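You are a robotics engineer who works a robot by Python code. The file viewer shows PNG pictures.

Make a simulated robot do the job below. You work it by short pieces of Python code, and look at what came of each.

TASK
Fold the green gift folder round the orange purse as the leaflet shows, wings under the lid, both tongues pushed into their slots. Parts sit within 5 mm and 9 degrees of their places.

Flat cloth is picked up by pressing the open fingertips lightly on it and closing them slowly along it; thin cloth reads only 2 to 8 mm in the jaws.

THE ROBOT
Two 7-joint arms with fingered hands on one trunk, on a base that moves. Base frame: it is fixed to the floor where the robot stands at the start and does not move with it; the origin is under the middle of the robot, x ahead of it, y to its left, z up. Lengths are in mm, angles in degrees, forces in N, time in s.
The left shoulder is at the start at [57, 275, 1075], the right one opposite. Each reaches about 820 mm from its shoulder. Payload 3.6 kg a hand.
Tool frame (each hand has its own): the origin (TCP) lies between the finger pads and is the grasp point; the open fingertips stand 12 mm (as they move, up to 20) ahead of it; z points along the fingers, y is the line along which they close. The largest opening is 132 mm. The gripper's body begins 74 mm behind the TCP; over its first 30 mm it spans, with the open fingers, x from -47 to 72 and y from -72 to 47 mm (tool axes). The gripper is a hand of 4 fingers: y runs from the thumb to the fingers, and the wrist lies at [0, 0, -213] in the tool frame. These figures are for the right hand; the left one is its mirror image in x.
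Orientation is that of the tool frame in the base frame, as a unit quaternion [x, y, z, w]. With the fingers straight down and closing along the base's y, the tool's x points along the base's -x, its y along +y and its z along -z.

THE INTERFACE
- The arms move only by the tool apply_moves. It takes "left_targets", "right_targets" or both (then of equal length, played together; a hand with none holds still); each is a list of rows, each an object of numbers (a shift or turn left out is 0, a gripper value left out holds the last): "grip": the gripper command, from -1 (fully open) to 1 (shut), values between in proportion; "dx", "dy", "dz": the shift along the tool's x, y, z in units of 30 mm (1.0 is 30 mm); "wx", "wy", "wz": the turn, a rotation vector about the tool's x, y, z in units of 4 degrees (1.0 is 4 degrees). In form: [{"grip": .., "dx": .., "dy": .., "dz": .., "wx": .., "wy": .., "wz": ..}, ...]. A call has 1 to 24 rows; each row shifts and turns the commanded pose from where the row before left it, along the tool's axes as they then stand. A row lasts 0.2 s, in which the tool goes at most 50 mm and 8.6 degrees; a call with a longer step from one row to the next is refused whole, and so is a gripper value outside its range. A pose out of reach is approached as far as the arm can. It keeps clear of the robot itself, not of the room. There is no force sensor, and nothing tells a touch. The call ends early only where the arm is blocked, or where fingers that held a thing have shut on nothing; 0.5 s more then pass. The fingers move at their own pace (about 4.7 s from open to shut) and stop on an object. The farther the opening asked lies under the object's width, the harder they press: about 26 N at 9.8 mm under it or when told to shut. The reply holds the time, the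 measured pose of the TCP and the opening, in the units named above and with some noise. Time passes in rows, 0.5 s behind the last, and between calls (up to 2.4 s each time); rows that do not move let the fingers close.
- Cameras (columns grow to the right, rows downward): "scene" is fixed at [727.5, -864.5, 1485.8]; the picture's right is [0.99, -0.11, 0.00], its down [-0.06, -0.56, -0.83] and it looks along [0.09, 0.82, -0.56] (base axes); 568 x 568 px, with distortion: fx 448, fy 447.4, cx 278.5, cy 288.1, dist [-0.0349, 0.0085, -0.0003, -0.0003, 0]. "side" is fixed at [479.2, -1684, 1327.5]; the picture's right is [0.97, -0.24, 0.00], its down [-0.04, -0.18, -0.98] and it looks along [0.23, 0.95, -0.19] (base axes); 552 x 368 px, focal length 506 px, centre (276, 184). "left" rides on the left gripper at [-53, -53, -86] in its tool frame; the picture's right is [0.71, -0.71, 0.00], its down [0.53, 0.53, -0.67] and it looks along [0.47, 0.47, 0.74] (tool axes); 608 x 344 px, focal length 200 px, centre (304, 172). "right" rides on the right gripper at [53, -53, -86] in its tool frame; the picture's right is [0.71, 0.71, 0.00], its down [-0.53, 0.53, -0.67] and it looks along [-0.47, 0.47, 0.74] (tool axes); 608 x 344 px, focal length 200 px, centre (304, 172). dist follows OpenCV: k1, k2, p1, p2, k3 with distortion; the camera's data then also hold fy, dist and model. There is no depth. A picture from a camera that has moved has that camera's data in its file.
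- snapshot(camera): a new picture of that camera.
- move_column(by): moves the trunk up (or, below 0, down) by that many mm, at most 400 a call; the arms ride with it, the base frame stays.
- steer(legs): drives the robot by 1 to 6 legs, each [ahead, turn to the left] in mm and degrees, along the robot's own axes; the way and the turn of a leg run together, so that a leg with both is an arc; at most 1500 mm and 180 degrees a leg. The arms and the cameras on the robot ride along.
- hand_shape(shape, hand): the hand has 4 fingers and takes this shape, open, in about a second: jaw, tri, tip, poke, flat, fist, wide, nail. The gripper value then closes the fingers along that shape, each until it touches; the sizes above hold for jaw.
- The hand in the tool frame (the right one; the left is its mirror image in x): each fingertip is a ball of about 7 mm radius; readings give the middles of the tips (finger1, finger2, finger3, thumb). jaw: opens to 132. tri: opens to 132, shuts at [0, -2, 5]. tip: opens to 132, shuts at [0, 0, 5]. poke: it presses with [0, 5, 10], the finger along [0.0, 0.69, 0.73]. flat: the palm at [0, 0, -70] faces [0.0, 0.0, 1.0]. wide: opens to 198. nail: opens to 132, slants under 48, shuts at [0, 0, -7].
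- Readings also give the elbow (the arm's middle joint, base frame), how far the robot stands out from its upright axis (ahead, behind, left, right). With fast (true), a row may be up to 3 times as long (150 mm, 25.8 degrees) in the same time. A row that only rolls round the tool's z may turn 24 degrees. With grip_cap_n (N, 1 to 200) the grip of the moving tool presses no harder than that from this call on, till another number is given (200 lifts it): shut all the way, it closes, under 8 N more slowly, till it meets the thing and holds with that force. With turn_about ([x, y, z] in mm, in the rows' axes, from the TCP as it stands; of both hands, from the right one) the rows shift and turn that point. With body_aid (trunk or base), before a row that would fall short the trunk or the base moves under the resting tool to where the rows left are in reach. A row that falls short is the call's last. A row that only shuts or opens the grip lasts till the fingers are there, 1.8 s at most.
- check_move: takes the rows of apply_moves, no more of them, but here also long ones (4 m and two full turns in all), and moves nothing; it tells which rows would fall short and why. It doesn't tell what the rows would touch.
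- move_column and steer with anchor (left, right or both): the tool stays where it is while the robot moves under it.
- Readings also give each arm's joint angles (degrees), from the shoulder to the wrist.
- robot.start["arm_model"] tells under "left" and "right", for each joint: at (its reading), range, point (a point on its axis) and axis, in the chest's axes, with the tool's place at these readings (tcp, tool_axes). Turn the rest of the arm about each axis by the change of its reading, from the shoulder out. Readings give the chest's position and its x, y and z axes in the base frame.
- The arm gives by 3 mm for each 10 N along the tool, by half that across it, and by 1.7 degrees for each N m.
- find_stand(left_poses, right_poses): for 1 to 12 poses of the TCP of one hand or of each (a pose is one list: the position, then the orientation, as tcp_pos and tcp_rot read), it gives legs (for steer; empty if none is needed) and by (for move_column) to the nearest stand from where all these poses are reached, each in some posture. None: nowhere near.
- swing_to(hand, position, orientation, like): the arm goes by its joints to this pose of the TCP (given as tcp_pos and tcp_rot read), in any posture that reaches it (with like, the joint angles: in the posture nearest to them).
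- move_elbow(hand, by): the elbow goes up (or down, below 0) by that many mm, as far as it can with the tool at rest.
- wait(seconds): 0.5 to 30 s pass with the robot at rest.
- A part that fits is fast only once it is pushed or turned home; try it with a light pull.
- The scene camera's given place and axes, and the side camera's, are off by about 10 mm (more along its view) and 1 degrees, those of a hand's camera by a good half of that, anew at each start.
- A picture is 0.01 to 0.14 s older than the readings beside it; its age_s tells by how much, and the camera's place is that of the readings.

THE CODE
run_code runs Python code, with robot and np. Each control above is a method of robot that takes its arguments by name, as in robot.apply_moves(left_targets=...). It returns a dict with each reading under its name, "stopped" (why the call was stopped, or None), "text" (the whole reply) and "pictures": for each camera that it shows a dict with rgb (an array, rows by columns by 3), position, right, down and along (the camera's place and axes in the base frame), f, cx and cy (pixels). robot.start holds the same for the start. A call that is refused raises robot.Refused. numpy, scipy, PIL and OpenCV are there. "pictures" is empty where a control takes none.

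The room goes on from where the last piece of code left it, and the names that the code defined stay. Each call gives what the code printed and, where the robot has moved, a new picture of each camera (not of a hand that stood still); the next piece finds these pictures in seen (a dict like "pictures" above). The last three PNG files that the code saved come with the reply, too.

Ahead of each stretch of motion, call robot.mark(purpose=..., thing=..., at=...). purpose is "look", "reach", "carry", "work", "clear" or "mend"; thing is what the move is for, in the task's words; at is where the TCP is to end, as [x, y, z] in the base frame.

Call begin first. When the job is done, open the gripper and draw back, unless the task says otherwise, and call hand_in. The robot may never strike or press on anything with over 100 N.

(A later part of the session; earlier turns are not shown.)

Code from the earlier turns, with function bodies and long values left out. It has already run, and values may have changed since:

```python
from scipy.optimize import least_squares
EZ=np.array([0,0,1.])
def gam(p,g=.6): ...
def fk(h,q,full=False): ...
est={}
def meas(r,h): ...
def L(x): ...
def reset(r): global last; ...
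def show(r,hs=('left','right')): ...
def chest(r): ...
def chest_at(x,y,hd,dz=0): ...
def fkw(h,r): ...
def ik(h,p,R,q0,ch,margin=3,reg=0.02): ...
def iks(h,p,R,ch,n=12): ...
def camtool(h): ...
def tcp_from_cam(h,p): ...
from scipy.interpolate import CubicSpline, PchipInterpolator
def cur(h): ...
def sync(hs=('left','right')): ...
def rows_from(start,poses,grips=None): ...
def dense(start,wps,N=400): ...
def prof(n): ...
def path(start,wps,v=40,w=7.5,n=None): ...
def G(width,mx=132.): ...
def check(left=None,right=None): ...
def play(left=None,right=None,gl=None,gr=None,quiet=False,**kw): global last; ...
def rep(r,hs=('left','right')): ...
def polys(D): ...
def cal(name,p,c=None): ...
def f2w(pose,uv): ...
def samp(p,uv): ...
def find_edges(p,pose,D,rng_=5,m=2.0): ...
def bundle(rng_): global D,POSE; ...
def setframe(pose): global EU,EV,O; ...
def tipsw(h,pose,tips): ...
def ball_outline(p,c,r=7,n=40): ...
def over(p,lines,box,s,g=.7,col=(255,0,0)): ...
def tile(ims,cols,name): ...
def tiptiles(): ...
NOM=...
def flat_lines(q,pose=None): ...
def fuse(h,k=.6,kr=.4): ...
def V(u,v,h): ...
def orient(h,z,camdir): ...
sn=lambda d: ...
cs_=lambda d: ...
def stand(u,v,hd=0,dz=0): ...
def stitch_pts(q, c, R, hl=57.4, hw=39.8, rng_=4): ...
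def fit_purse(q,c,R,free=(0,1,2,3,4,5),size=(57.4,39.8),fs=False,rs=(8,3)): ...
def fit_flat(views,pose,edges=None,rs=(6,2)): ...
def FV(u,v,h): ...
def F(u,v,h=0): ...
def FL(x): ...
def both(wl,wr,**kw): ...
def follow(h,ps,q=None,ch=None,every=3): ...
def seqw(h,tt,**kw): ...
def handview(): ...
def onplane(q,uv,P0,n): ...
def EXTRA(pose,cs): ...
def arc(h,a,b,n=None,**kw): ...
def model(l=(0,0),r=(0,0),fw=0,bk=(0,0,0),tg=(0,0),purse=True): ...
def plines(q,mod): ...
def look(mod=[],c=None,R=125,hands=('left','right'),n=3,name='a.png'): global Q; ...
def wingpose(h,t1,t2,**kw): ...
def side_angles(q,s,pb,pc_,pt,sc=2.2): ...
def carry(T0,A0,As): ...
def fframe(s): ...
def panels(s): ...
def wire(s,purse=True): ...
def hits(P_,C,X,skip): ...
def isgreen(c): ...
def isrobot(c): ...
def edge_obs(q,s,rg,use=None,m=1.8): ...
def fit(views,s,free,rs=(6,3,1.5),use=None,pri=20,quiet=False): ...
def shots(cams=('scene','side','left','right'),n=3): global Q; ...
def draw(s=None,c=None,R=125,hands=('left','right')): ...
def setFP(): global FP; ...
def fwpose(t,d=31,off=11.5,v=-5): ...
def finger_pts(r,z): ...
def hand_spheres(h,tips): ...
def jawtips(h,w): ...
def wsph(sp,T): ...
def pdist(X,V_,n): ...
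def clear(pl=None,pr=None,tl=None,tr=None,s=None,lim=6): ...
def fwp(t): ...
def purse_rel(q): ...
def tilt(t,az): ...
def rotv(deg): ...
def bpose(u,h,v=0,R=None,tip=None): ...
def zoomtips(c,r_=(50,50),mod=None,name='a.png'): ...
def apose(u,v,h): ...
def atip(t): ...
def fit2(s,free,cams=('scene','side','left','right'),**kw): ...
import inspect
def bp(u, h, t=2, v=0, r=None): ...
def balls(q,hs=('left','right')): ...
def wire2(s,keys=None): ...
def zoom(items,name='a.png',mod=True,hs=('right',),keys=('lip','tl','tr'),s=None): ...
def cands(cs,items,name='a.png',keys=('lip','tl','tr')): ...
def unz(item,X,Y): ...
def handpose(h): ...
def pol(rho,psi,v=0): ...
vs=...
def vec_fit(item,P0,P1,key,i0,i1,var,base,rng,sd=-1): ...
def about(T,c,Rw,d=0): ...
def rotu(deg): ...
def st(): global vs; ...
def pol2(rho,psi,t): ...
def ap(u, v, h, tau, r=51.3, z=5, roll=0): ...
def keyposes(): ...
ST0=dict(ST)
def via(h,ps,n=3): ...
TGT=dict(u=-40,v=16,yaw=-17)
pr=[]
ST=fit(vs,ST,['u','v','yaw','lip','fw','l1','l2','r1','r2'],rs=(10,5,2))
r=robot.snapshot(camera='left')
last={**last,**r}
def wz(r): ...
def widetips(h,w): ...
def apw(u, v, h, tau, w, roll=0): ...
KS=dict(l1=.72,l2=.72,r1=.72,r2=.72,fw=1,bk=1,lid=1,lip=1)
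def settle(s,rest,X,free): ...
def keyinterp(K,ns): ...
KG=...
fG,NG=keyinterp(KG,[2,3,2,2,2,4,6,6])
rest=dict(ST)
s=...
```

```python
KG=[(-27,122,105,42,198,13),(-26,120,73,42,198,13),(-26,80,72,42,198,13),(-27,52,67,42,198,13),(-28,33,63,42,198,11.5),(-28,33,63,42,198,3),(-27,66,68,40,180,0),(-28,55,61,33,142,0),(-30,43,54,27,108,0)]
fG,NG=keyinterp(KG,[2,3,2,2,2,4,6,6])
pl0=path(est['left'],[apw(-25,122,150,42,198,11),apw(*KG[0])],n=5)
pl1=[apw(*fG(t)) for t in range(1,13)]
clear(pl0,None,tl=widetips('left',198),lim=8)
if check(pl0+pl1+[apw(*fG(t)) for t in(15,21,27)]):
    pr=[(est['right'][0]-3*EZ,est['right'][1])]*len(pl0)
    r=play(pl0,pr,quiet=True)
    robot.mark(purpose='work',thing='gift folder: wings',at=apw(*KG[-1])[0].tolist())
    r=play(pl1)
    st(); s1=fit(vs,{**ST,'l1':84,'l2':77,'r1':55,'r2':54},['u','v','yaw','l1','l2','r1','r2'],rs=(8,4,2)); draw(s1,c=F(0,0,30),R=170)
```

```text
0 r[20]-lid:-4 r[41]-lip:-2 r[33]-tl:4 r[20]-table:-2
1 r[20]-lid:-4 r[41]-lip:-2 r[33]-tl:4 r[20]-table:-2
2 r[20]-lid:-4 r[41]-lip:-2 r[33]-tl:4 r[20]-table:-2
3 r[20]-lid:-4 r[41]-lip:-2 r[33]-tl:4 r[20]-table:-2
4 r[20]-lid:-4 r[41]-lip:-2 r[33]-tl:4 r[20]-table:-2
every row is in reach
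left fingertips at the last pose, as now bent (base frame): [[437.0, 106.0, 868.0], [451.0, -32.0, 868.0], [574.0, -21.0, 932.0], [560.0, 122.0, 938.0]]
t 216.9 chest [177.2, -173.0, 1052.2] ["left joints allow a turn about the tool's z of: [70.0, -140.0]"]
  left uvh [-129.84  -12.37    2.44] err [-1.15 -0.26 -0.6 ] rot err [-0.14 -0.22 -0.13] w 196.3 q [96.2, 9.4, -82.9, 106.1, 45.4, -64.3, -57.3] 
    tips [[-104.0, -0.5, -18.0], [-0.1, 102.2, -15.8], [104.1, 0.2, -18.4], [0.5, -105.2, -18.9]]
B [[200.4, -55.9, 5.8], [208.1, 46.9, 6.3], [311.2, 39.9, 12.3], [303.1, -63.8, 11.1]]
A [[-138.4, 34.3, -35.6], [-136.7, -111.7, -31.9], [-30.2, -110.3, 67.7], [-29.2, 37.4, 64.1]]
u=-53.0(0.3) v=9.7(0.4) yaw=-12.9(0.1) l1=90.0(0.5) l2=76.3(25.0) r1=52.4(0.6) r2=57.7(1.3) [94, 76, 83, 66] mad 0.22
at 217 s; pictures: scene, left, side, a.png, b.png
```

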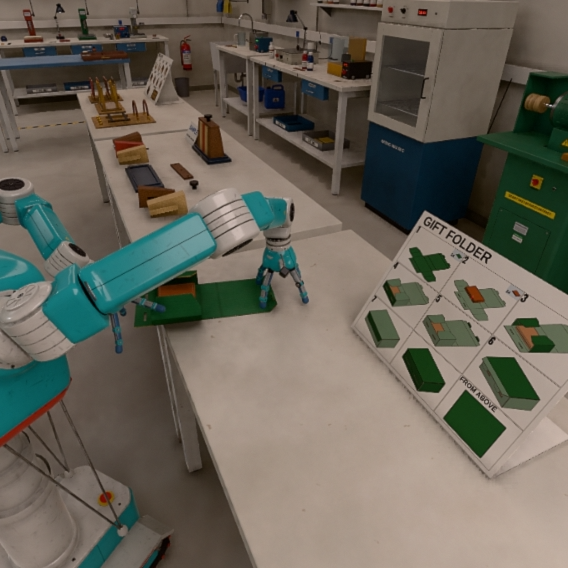

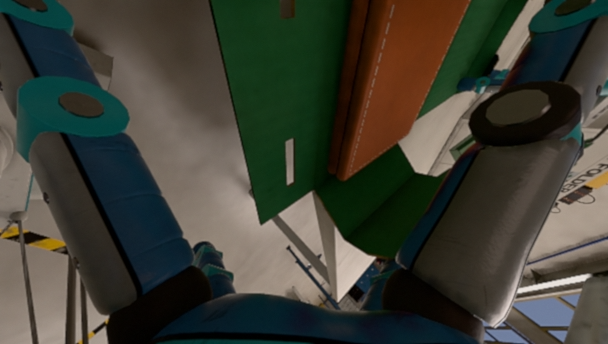

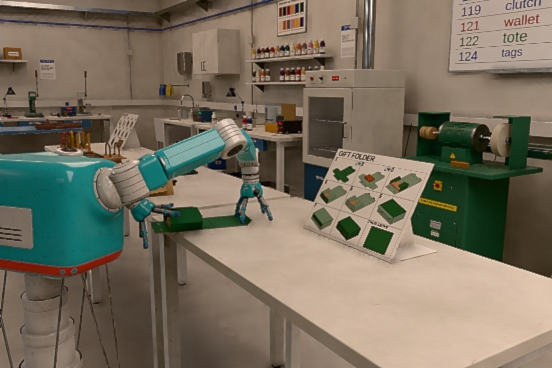

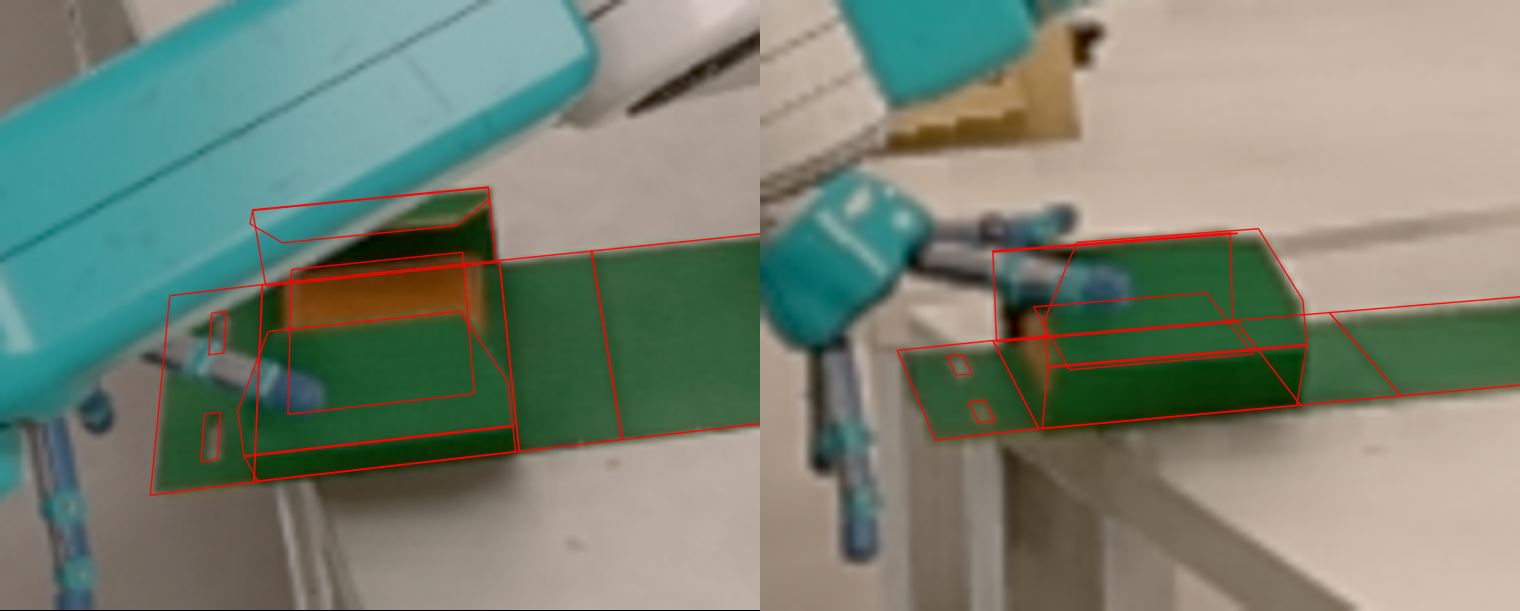

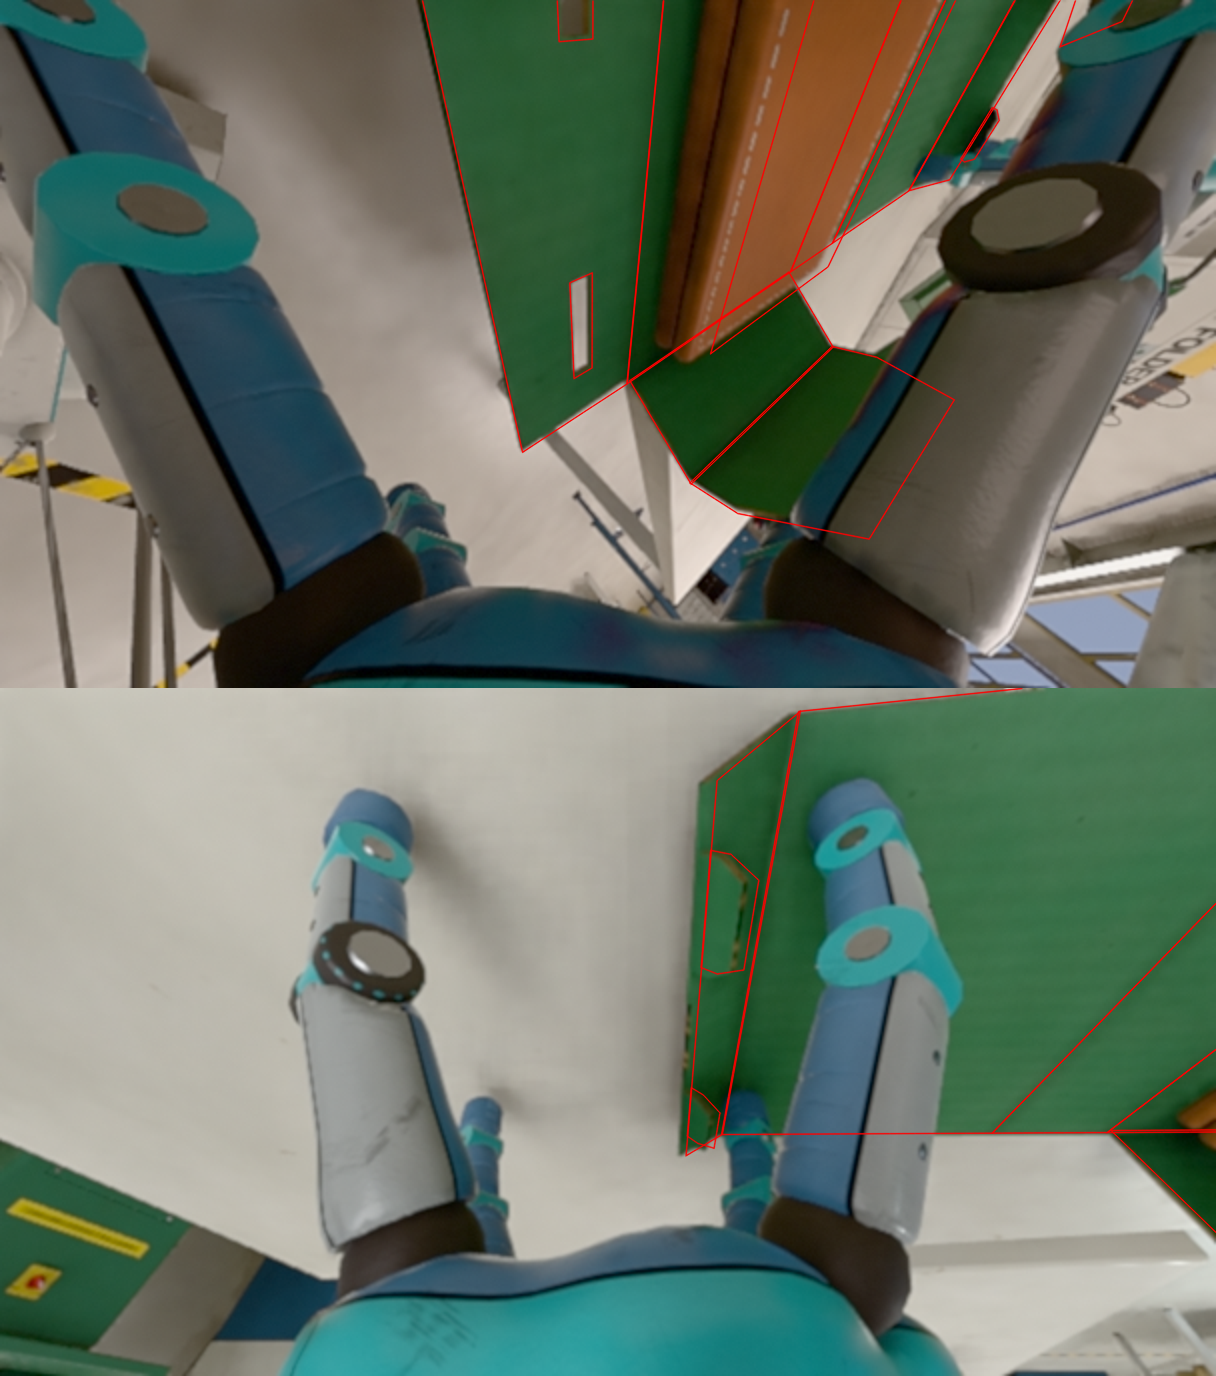

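```python
ts=range(13,21); r=play([apw(*fG(t)) for t in ts],gl=[G(fG(t)[4],198) for t in ts])
print(fG(20),wz(fG(20)[4]/2+7)); print(FL(tipsw('left',cur('left'),last['left_fingertips'])).round(1).tolist())
```

```text
t 219.0 chest [177.1, -173.0, 1052.3] ["left joints allow a turn about the tool's z of: [120.0, -220.0]"]
  left uvh [-126.53   25.32   33.23] err [-0.38 -0.78  0.3 ] rot err [ 0.24 -0.17 -0.11] w 168.7 q [101.4, 14.7, -79.7, 103.6, 62.6, -65.2, -68.8] 
    tips [[-86.2, 0.3, -2.0], [0.3, 87.7, -4.1], [88.3, -0.6, -4.4], [1.2, -91.6, -7.6]]
[-27.77  57.14  62.33  34.17 148.25   0.  ] 3.413716598263207
[[-128.9, 59.9, 0.7], [-130.8, -63.0, 1.5], [-28.0, -63.4, 72.0], [-27.3, 62.5, 76.8]]
at 219 s; pictures: scene, left, side
```

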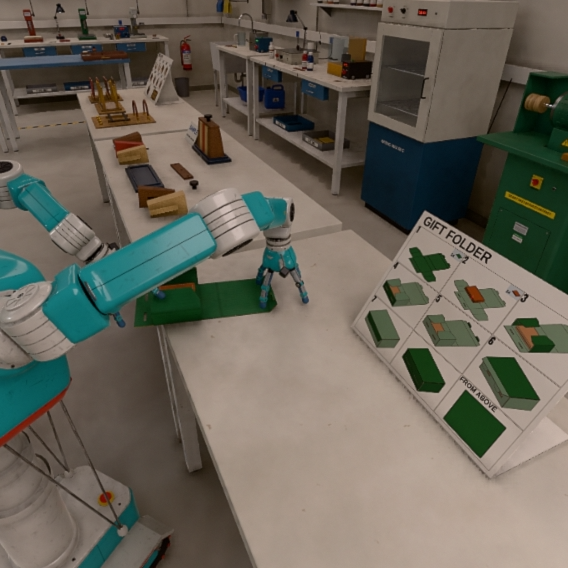

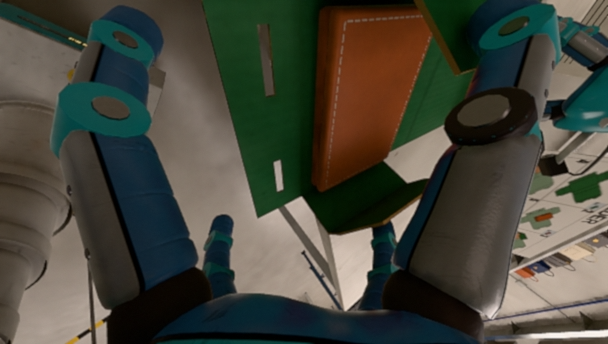

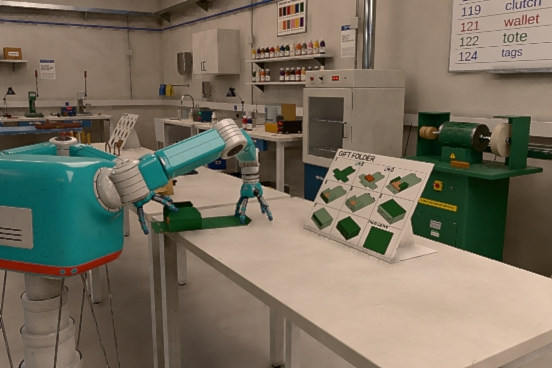

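```python
ts=np.linspace(20,27,10)[1:]; r=play([apw(*fG(t)) for t in ts],gl=G(108,198))
st(); ST=fit(vs,{**ST,'l1':90,'l2':80,'r1':86,'r2':84},['u','v','yaw','l1','l2','r1','r2','fw'],rs=(8,4,2)); setFP(); draw(ST,c=F(0,0,30),R=170)
```

```text
t 222.8 chest [177.1, -173.0, 1052.2] ["left joints allow a turn about the tool's z of: [90.0, -270.0]"]
  left uvh [-119.95   23.67   37.9 ] err [-0.1  -1.08 -0.98] rot err [ 0.1  -0.03 -0.12] w 100.5 q [103.6, 12.0, -77.7, 95.6, 73.8, -68.1, -77.3] 
    tips [[-56.9, -0.4, 5.3], [0.2, 57.1, 6.3], [57.7, 0.6, 6.0], [-0.2, -59.2, 5.2]]
B [[200.3, -56.1, 5.9], [207.9, 46.2, 5.7], [311.1, 39.8, 12.1], [303.0, -63.9, 11.2]]
A [[-103.7, 39.3, 15.2], [-103.6, -41.7, 14.0], [-32.0, -42.6, 50.9], [-30.9, 40.6, 52.4]]
u=-51.1(0.4) v=9.5(0.3) yaw=-12.9(0.1) l1=94.2(0.5) l2=80.7(24.9) r1=89.7(0.5) r2=84.7(0.8) fw=-0.5(0.6) [98, 57, 71, 86] mad 0.19
at 223 s; pictures: scene, left, side, a.png, b.png
```

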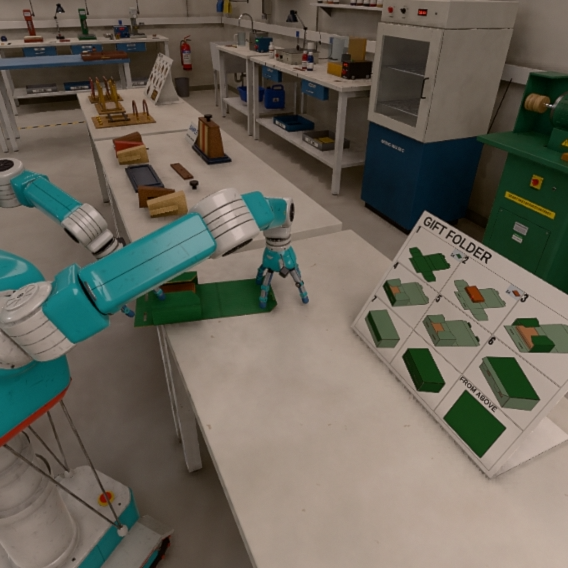

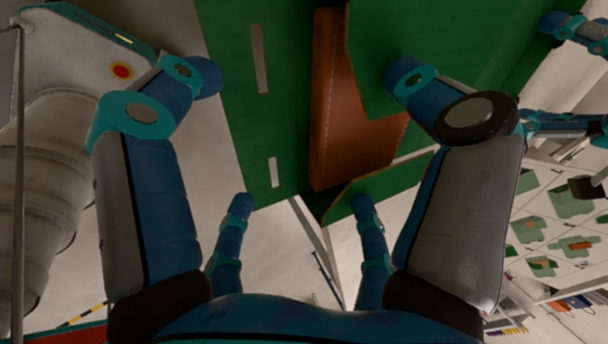

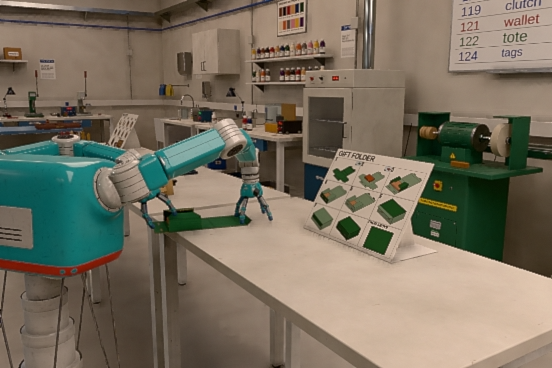

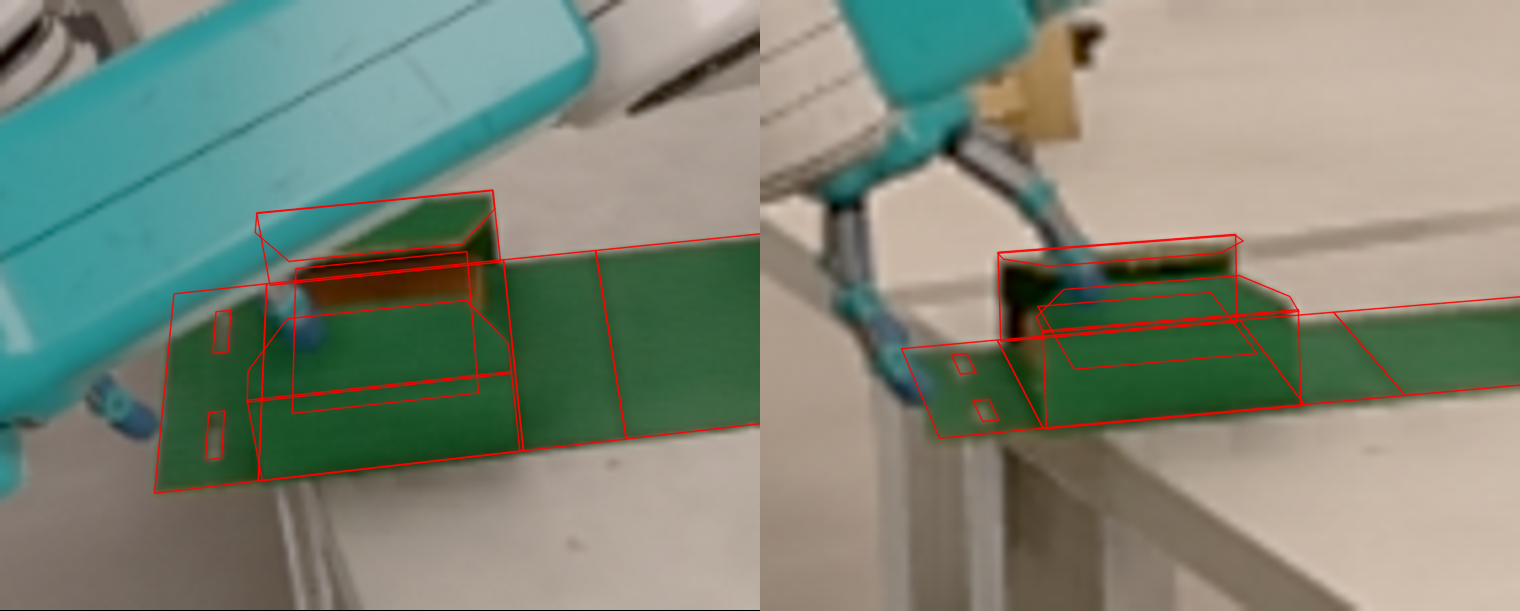

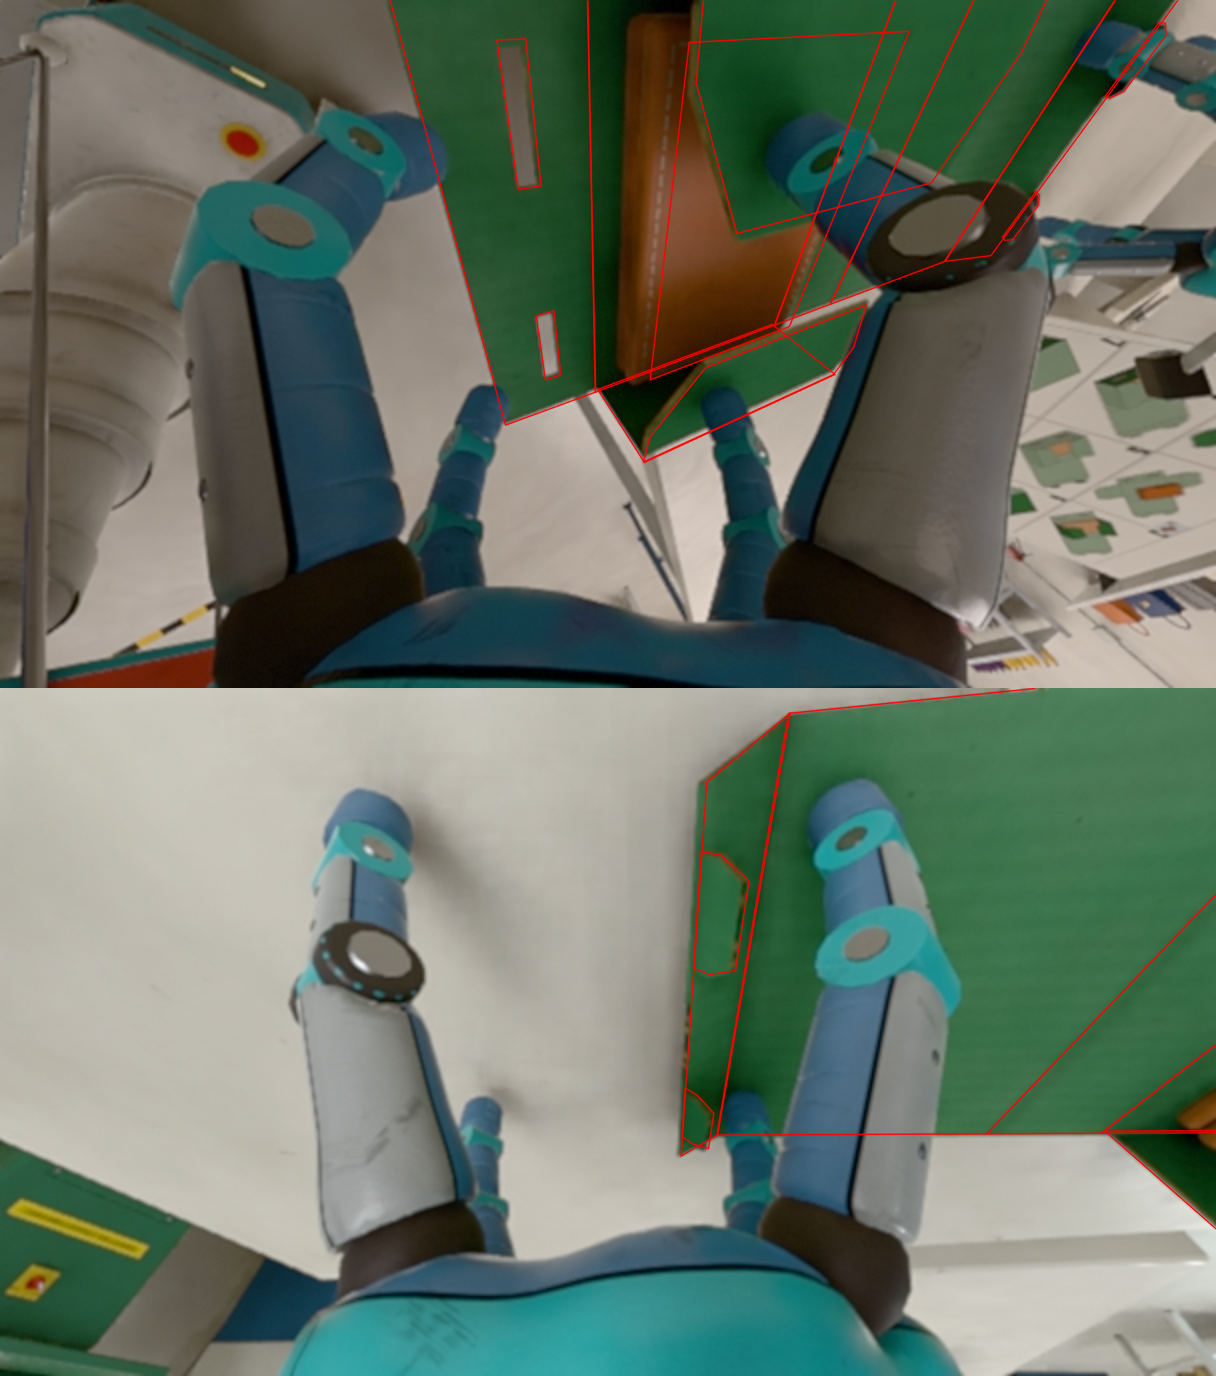

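```python
tA=np.array(last['left_fingertips']); spA=hand_spheres('left',tA); spB=hand_spheres('right',jawtips('right',131)); rA=40.8; rB=51.3
def lidpt(bk,lid,s_,n):
    a=bk+lid; return 56+44.5*cs_(bk)+s_*cs_(a)+n*sn(a),44.5*sn(bk)+s_*sn(a)-n*cs_(a)
KB=[(238.3,6.8,1),(*lidpt(5,4,136,-4),-5),(*lidpt(11,8,132,0),-13),(*lidpt(20,15,125,4),-18),(*lidpt(35,26,113,8.5),-18),(*lidpt(52,38,100,8.5),-15),(*lidpt(70,51,92,8),-12),(*lidpt(77,57,92,8),-12)]
fB,NB=keyinterp(KB,[3,2,2,3,3,3,2])
s={**ST,'bk':0,'lid':0}; rest={**ST,'bk':0,'lid':0,'lip':40.5}
for t in np.arange(0,NB+.01,.125):
    k=fB(t); X=wsph(spB,bp(*k)); s,pen=settle(s,rest,X,['bk','lid','lip'])
    if t%1==0:
        P_=panels(s); cl=[]
        for ua in(-12,-32):
            XA=wsph(spA,ap(ua,0,52,27,rA,5.7)); cl.append(round(min((pdist(XA[:,:3],P_[a][0],P_[a][1])-XA[:,3]-1).min() for a in('lid','lip','tl','tr'))))
        print(t,k.round(0),[round(s[a]) for a in('bk','lid','lip')],round(pen,2),'H',FL(P_['tl'][2]).round(0),'A clear',cl,'hands',round((np.linalg.norm(XA[:,None,:3]-X[None,:,:3],axis=2)-XA[:,None,3]-X[None,:,3]).min()))
print(FL(est['left'][0]),FL(ap(-31,0,52,27,rA,5.7)[0]))
```

```text
0.0 [238.   7.   1.] [0, 1, 43] 0.0 H [231.   0.  17.] A clear [115, 133] hands 258
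1.0 [238.  13.  -0.] [2, 1, 41] 0.0 H [231.   0.  23.] A clear [115, 133] hands 257
2.0 [236.  20.  -2.] [3, 3, 41] 0.0 H [230.   0.  30.] A clear [114, 133] hands 255
3.0 [234.  29.  -5.] [5, 4, 42] 0.0 H [228.   0.  39.] A clear [113, 132] hands 252
4.0 [230.  39.  -9.] [7, 6, 42] 0.0 H [225.  -0.  49.] A clear [113, 131] hands 247
5.0 [224.  51. -13.] [10, 7, 42] 0.0 H [220.   0.  62.] A clear [111, 130] hands 241
6.0 [215.  67. -16.] [15, 10, 42] 0.0 H [212.   0.  80.] A clear [109, 128] hands 232
7.0 [203.  84. -18.] [20, 14, 41] 0.0 H [199.   0. 100.] A clear [107, 126] hands 221
8.0 [188.  98. -18.] [25, 18, 41] 0.0 H [183.   0. 118.] A clear [104, 123] hands 209
9.0 [172. 111. -18.] [30, 22, 40] 0.0 H [164.   0. 135.] A clear [101, 121] hands 197
10.0 [155. 120. -18.] [36, 24, 40] 0.0 H [144.  -0. 148.] A clear [98, 117] hands 182
11.0 [135. 127. -17.] [41, 28, 40] 0.0 H [122.   0. 157.] A clear [95, 114] hands 166
12.0 [113. 133. -16.] [47, 32, 40] 0.01 H [ 96.   0. 164.] A clear [91, 110] hands 147
13.0 [ 92. 135. -15.] [53, 36, 40] 0.01 H [ 70.  -0. 167.] A clear [85, 105] hands 129
14.0 [ 70. 133. -14.] [59, 41, 40] 0.01 H [ 42.  -0. 165.] A clear [77, 97] hands 109
15.0 [ 48. 129. -13.] [65, 46, 40] 0.01 H [ 13.  -0. 157.] A clear [58, 71] hands 89
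16.0 [ 31. 125. -12.] [69, 51, 40] 0.01 H [ -8.   0. 147.] A clear [38, 49] hands 71
17.0 [ 18. 120. -12.] [73, 55, 40] 0.01 H [-24.  -0. 137.] A clear [21, 33] hands 58
18.0 [  8. 115. -12.] [75, 58, 40] 0.01 H [-35.  -0. 127.] A clear [8, 19] hands 47
[-70.4   -0.5   38.87] [-69.94   0.    38.56]
at 223 s; pictures: none, as the robot has not moved
```

```python
p0,R0=est['right']
pr=path(est['right'],[(p0+FV(-1,0,26),R0),bp(222,41,3),bp(244,30,2),bp(244,7,1)],v=16)
pl=path(est['left'],[ap(-11,0,52,27,rA,5.7)],n=3)
pl+=[pl[-1]]*(len(pr)-1); pr=[est['right']]*2+pr
robot.mark(purpose='reach',thing='gift folder: lid',at=pr[-1][0].tolist())
if check(pl,pr):
    r=play(pl,pr)
    st(); ST=fit(vs,ST,['u','v','yaw','l1','r1','r2','lip'],rs=(6,3,2)); setFP()
    IT=[('right',F(235,50,12),28),('right',F(235,-55,12),55),('scene',F(232,-20,15),18),('side',F(232,-20,15),14)]
    cands([dict()],IT)
```

```text
every row is in reach
left fingertips at the last pose, as now bent (base frame): [[493.0, 84.0, 866.0], [501.0, 2.0, 866.0], [575.0, 9.0, 903.0], [566.0, 92.0, 904.0]]
right fingertips at the last pose, as now bent (base frame): [[827.0, 23.0, 860.0], [817.0, 126.0, 860.0], [920.0, 136.0, 862.0], [929.0, 33.0, 862.0]]
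t 225.8 chest [177.7, -172.7, 1052.2] ["left joints allow a turn about the tool's z of: [90.0, -260.0]", "right joints allow a turn about the tool's z of: [260.0, -90.0]"]
  left uvh [-99.83  19.16  38.93] err [-0.04 -1.5   0.37] rot err [ 0.16 -0.1   0.04] w 106.3 q [103.9, 9.3, -77.5, 89.6, 74.8, -67.4, -80.8] 
    tips [[-58.4, -0.2, 6.2], [-0.6, 58.6, 5.9], [60.5, 0.3, 4.7], [0.4, -60.1, 5.0]]
  right uvh [235.19 -57.38  13.35] err [-1.4  -0.76  0.45] rot err [-0.14 -0.2   0.15] w 131.7 q [100.4, 56.7, -117.0, 49.2, 125.6, -73.9, -80.1] 
    tips [[72.0, 0.8, 6.0], [0.7, 72.0, 5.2], [-73.6, 0.2, 5.1], [0.3, -73.0, 5.7]]
B [[242.8, -51.5, 6.3], [242.6, 49.2, 7.0], [345.9, 51.3, 9.3], [345.7, -52.8, 8.8]]
A [[-83.5, 40.0, 14.8], [-84.2, -42.4, 14.5], [-9.6, -44.5, 54.0], [-9.3, 40.7, 54.1]]
u=-51.2(0.2) v=10.7(0.3) yaw=-13.2(0.1) l1=96.5(1.2) r1=91.9(0.4) r2=82.1(0.6) lip=38.6(0.6) [72, 69, 93, 42] mad 0.17
at 226 s; pictures: scene, right, left, side, a.png
```

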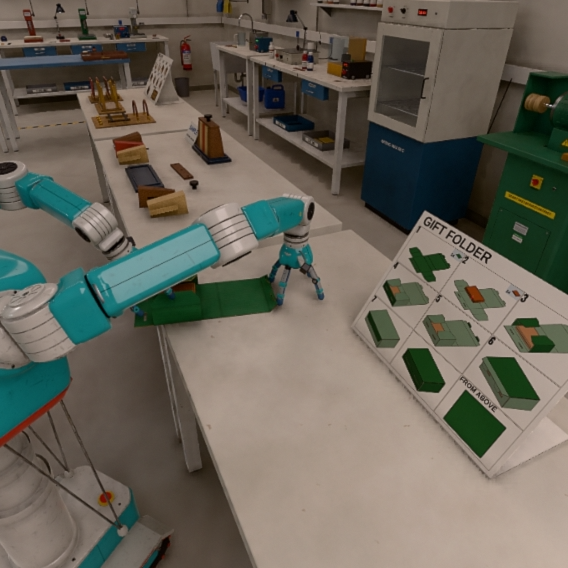

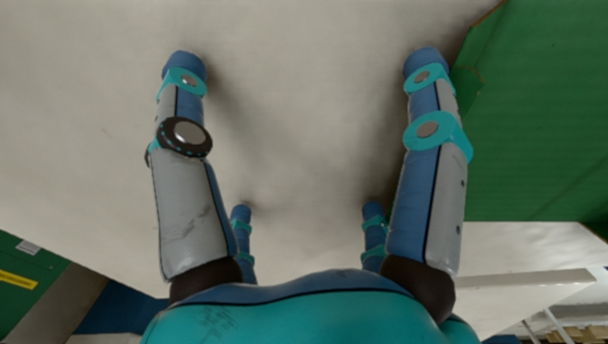

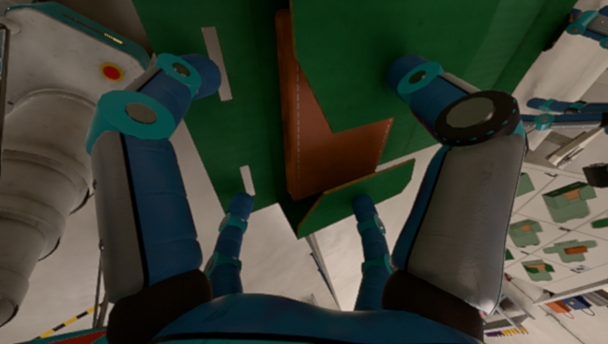

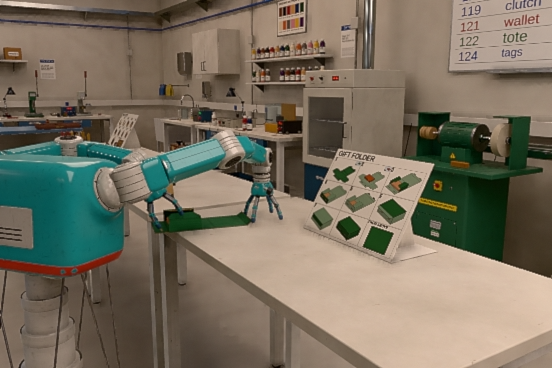

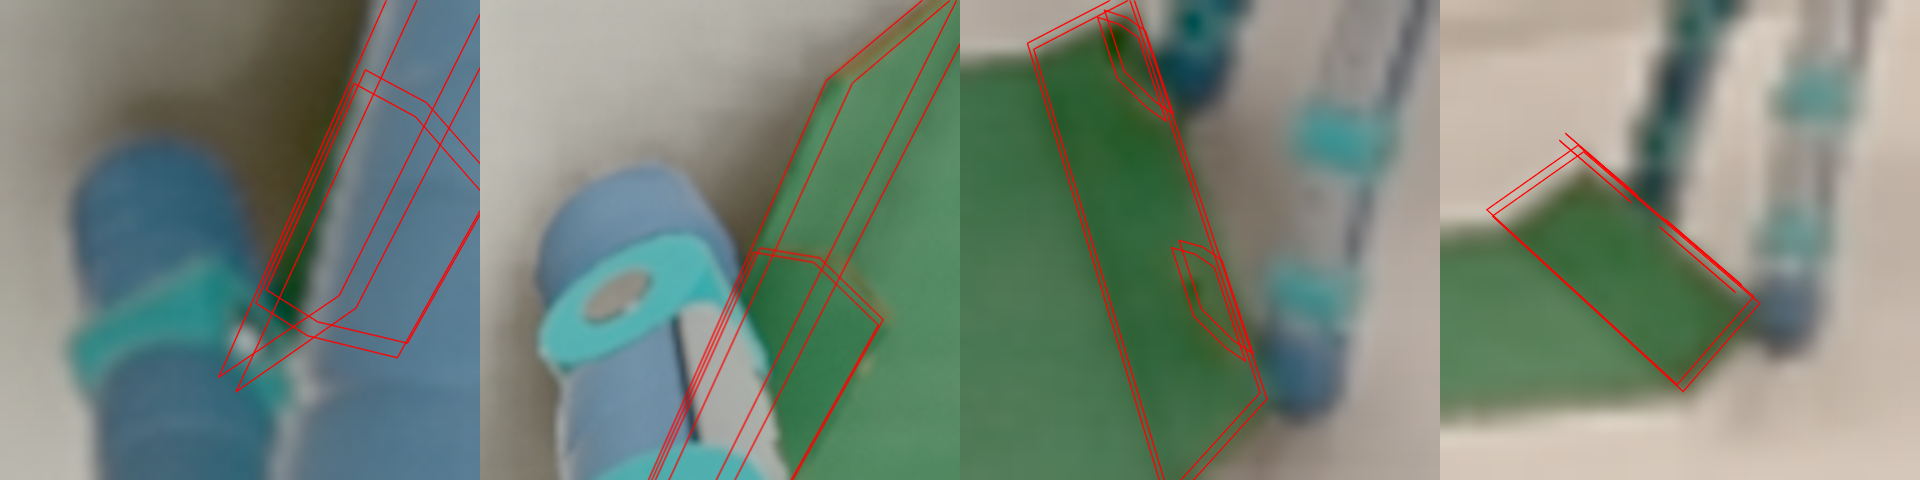

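```python
robot.mark(purpose='work',thing='gift folder: lid',at=bp(*KB[-1])[0].tolist())
pr=[bp(*fB(t)) for t in(0,.7,1.5,2.3,3.1,3.9,4.7,5.5,6.2,6.7,7)]
if check(None,pr+[bp(*fB(t)) for t in range(8,19)]):
    r=play(None,pr)
    st(); ST=fit(vs,{**ST,'bk':20,'lid':14},['u','v','yaw','pitch','bk','lid','lip'],rs=(8,4,2)); draw(ST,c=F(60,0,50),R=220)
```

```text
every row is in reach
right fingertips at the last pose, as now bent (base frame): [[591.0, 3.0, 967.0], [582.0, 104.0, 968.0], [682.0, 114.0, 946.0], [691.0, 11.0, 946.0]]
t 228.5 chest [177.8, -172.6, 1052.6] ["right joints allow a turn about the tool's z of: [260.0, -80.0]"]
  right uvh [194.5  -46.74  73.09] err [-0.4   0.33  0.54] rot err [0.09 0.04 0.24] w 130.7 q [99.2, 51.4, -110.7, 29.5, 137.7, -99.2, -88.7] 
    tips [[72.7, -0.3, 4.1], [0.7, 72.0, 5.2], [-73.6, 0.2, 5.1], [0.3, -73.0, 5.7]]
B [[202.7, -51.6, 85.0], [201.7, 50.4, 84.1], [299.9, 52.6, 52.2], [299.7, -51.4, 51.7]]
A [[-80.9, 39.2, 14.4], [-81.3, -43.2, 14.1], [-6.6, -45.0, 53.5], [-6.6, 40.2, 53.6]]
u=-55.3(0.3) v=10.9(0.4) yaw=-13.3(0.1) pitch=-0.1(0.2) bk=17.8(0.8) lid=13.9(1.0) lip=44.3(1.7) [91, 68, 74, 9] mad 0.24
at 228 s; pictures: scene, right, side, a.png, b.png
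```

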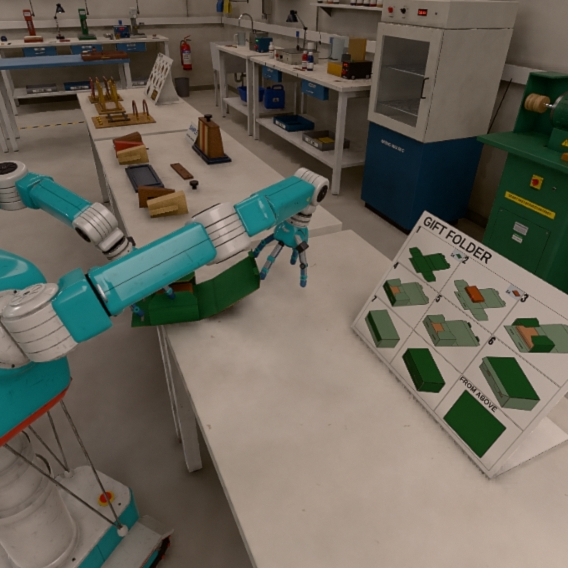

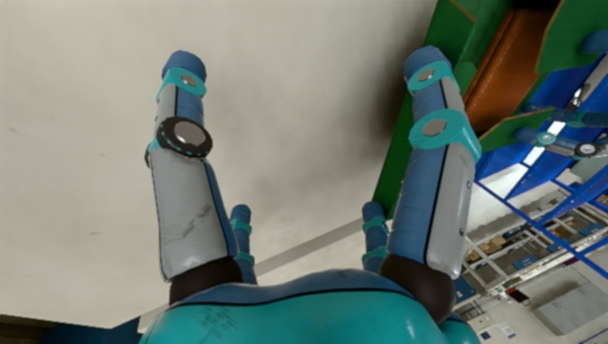

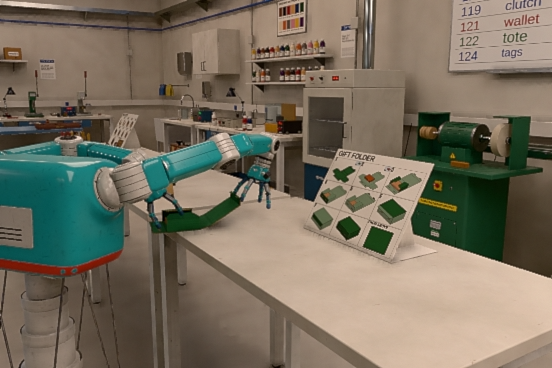

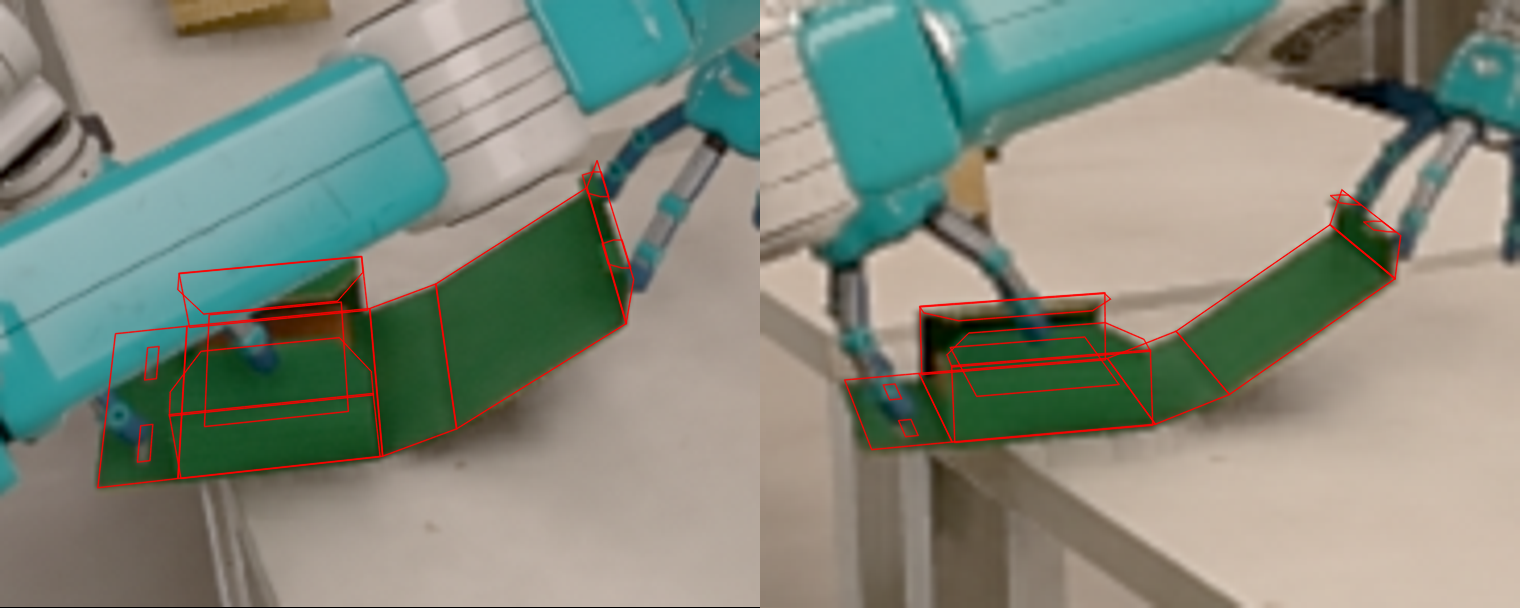

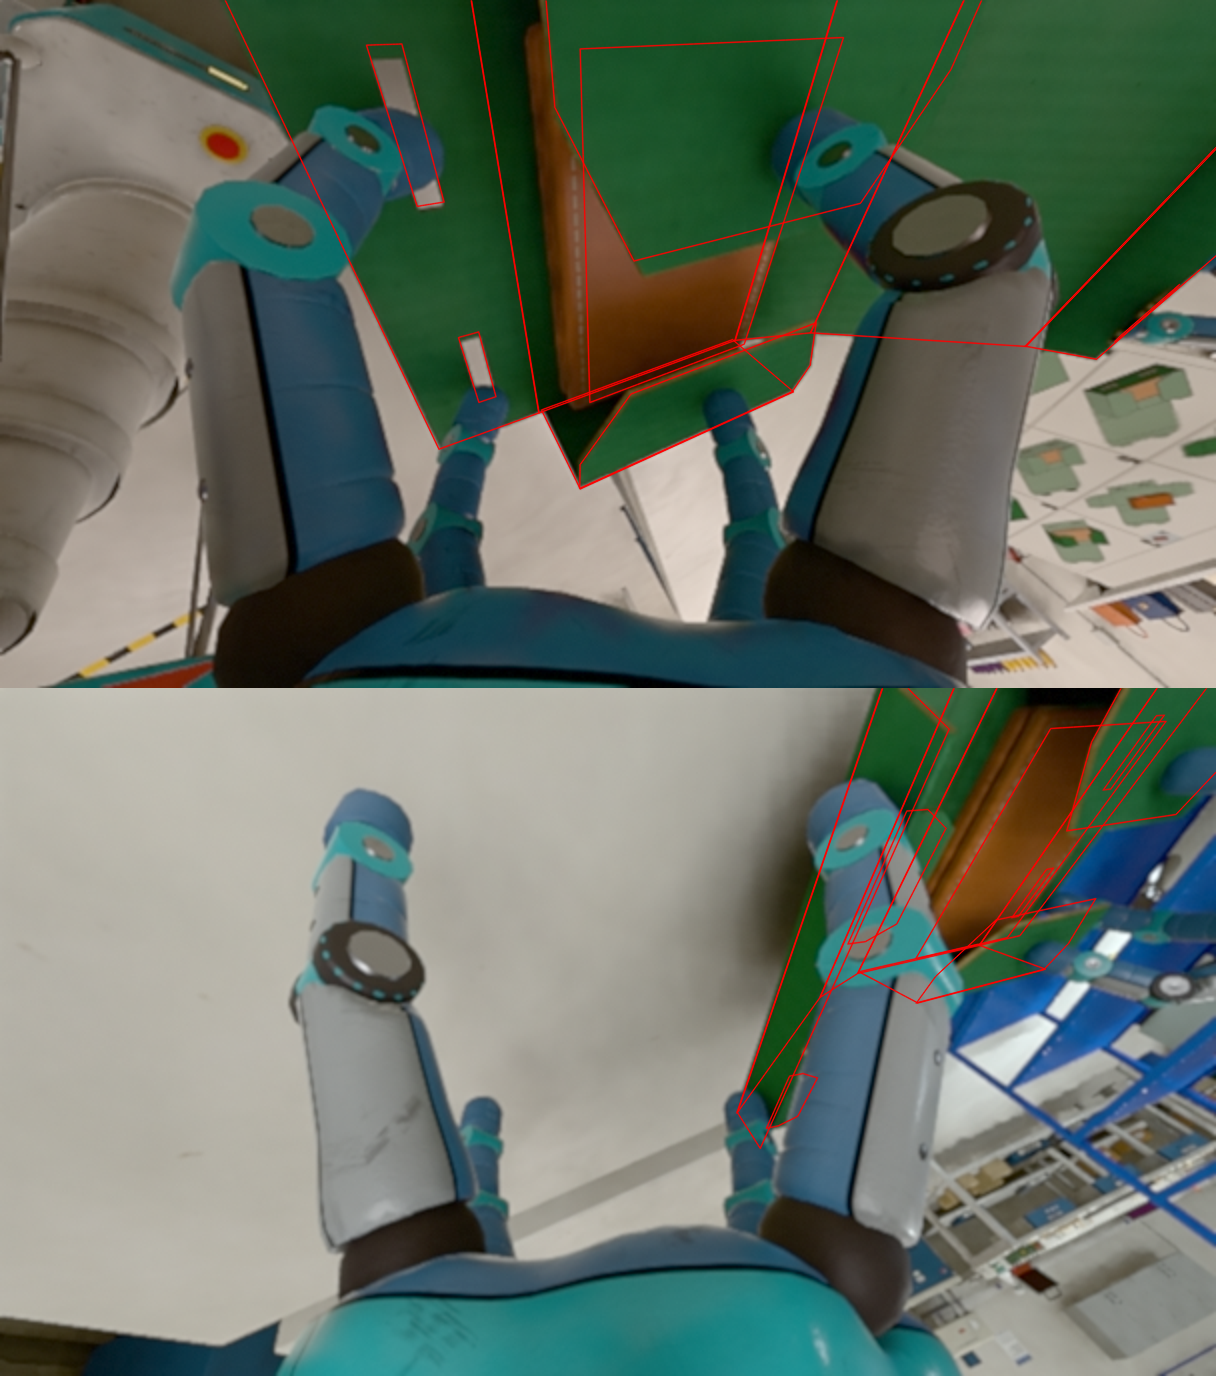

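```python
r=play(None,[bp(*fB(t)) for t in(7.4,8.1,9,10,10.7,11.2)])
st(); ST=fit(vs,{**ST,'bk':41,'lid':28,'lip':41},['u','v','yaw','pitch','bk','lid','lip'],rs=(8,4,2)); draw(ST,c=F(40,0,60),R=200)
```

```text
t 230.2 chest [178.6, -172.1, 1052.8] ["right joints allow a turn about the tool's z of: [250.0, -110.0]"]
  right uvh [123.54 -32.66 118.38] err [-1.6  -1.97  0.31] rot err [-0.06  0.36  0.09] w 131.5 q [111.8, 64.0, -112.5, 63.2, 137.5, -90.6, -70.5] 
    tips [[73.2, -0.3, 5.8], [0.3, 73.3, 5.0], [-73.6, 0.2, 5.1], [0.3, -73.0, 5.7]]
B [[129.1, -54.7, 128.3], [128.7, 48.9, 129.0], [227.8, 49.6, 97.7], [227.4, -54.4, 97.5]]
A [[-81.0, 39.1, 14.5], [-81.4, -43.3, 14.2], [-6.7, -45.1, 53.6], [-6.7, 40.1, 53.7]]
u=-60.2(0.5) v=8.9(0.9) yaw=-12.9(0.2) pitch=0.2(0.4) bk=71.9(1.1) lid=-18.5(1.1) lip=50.8(4.2) [59, 46, 27, 11] mad 0.26
at 231 s; pictures: scene, right, side, a.png, b.png
```

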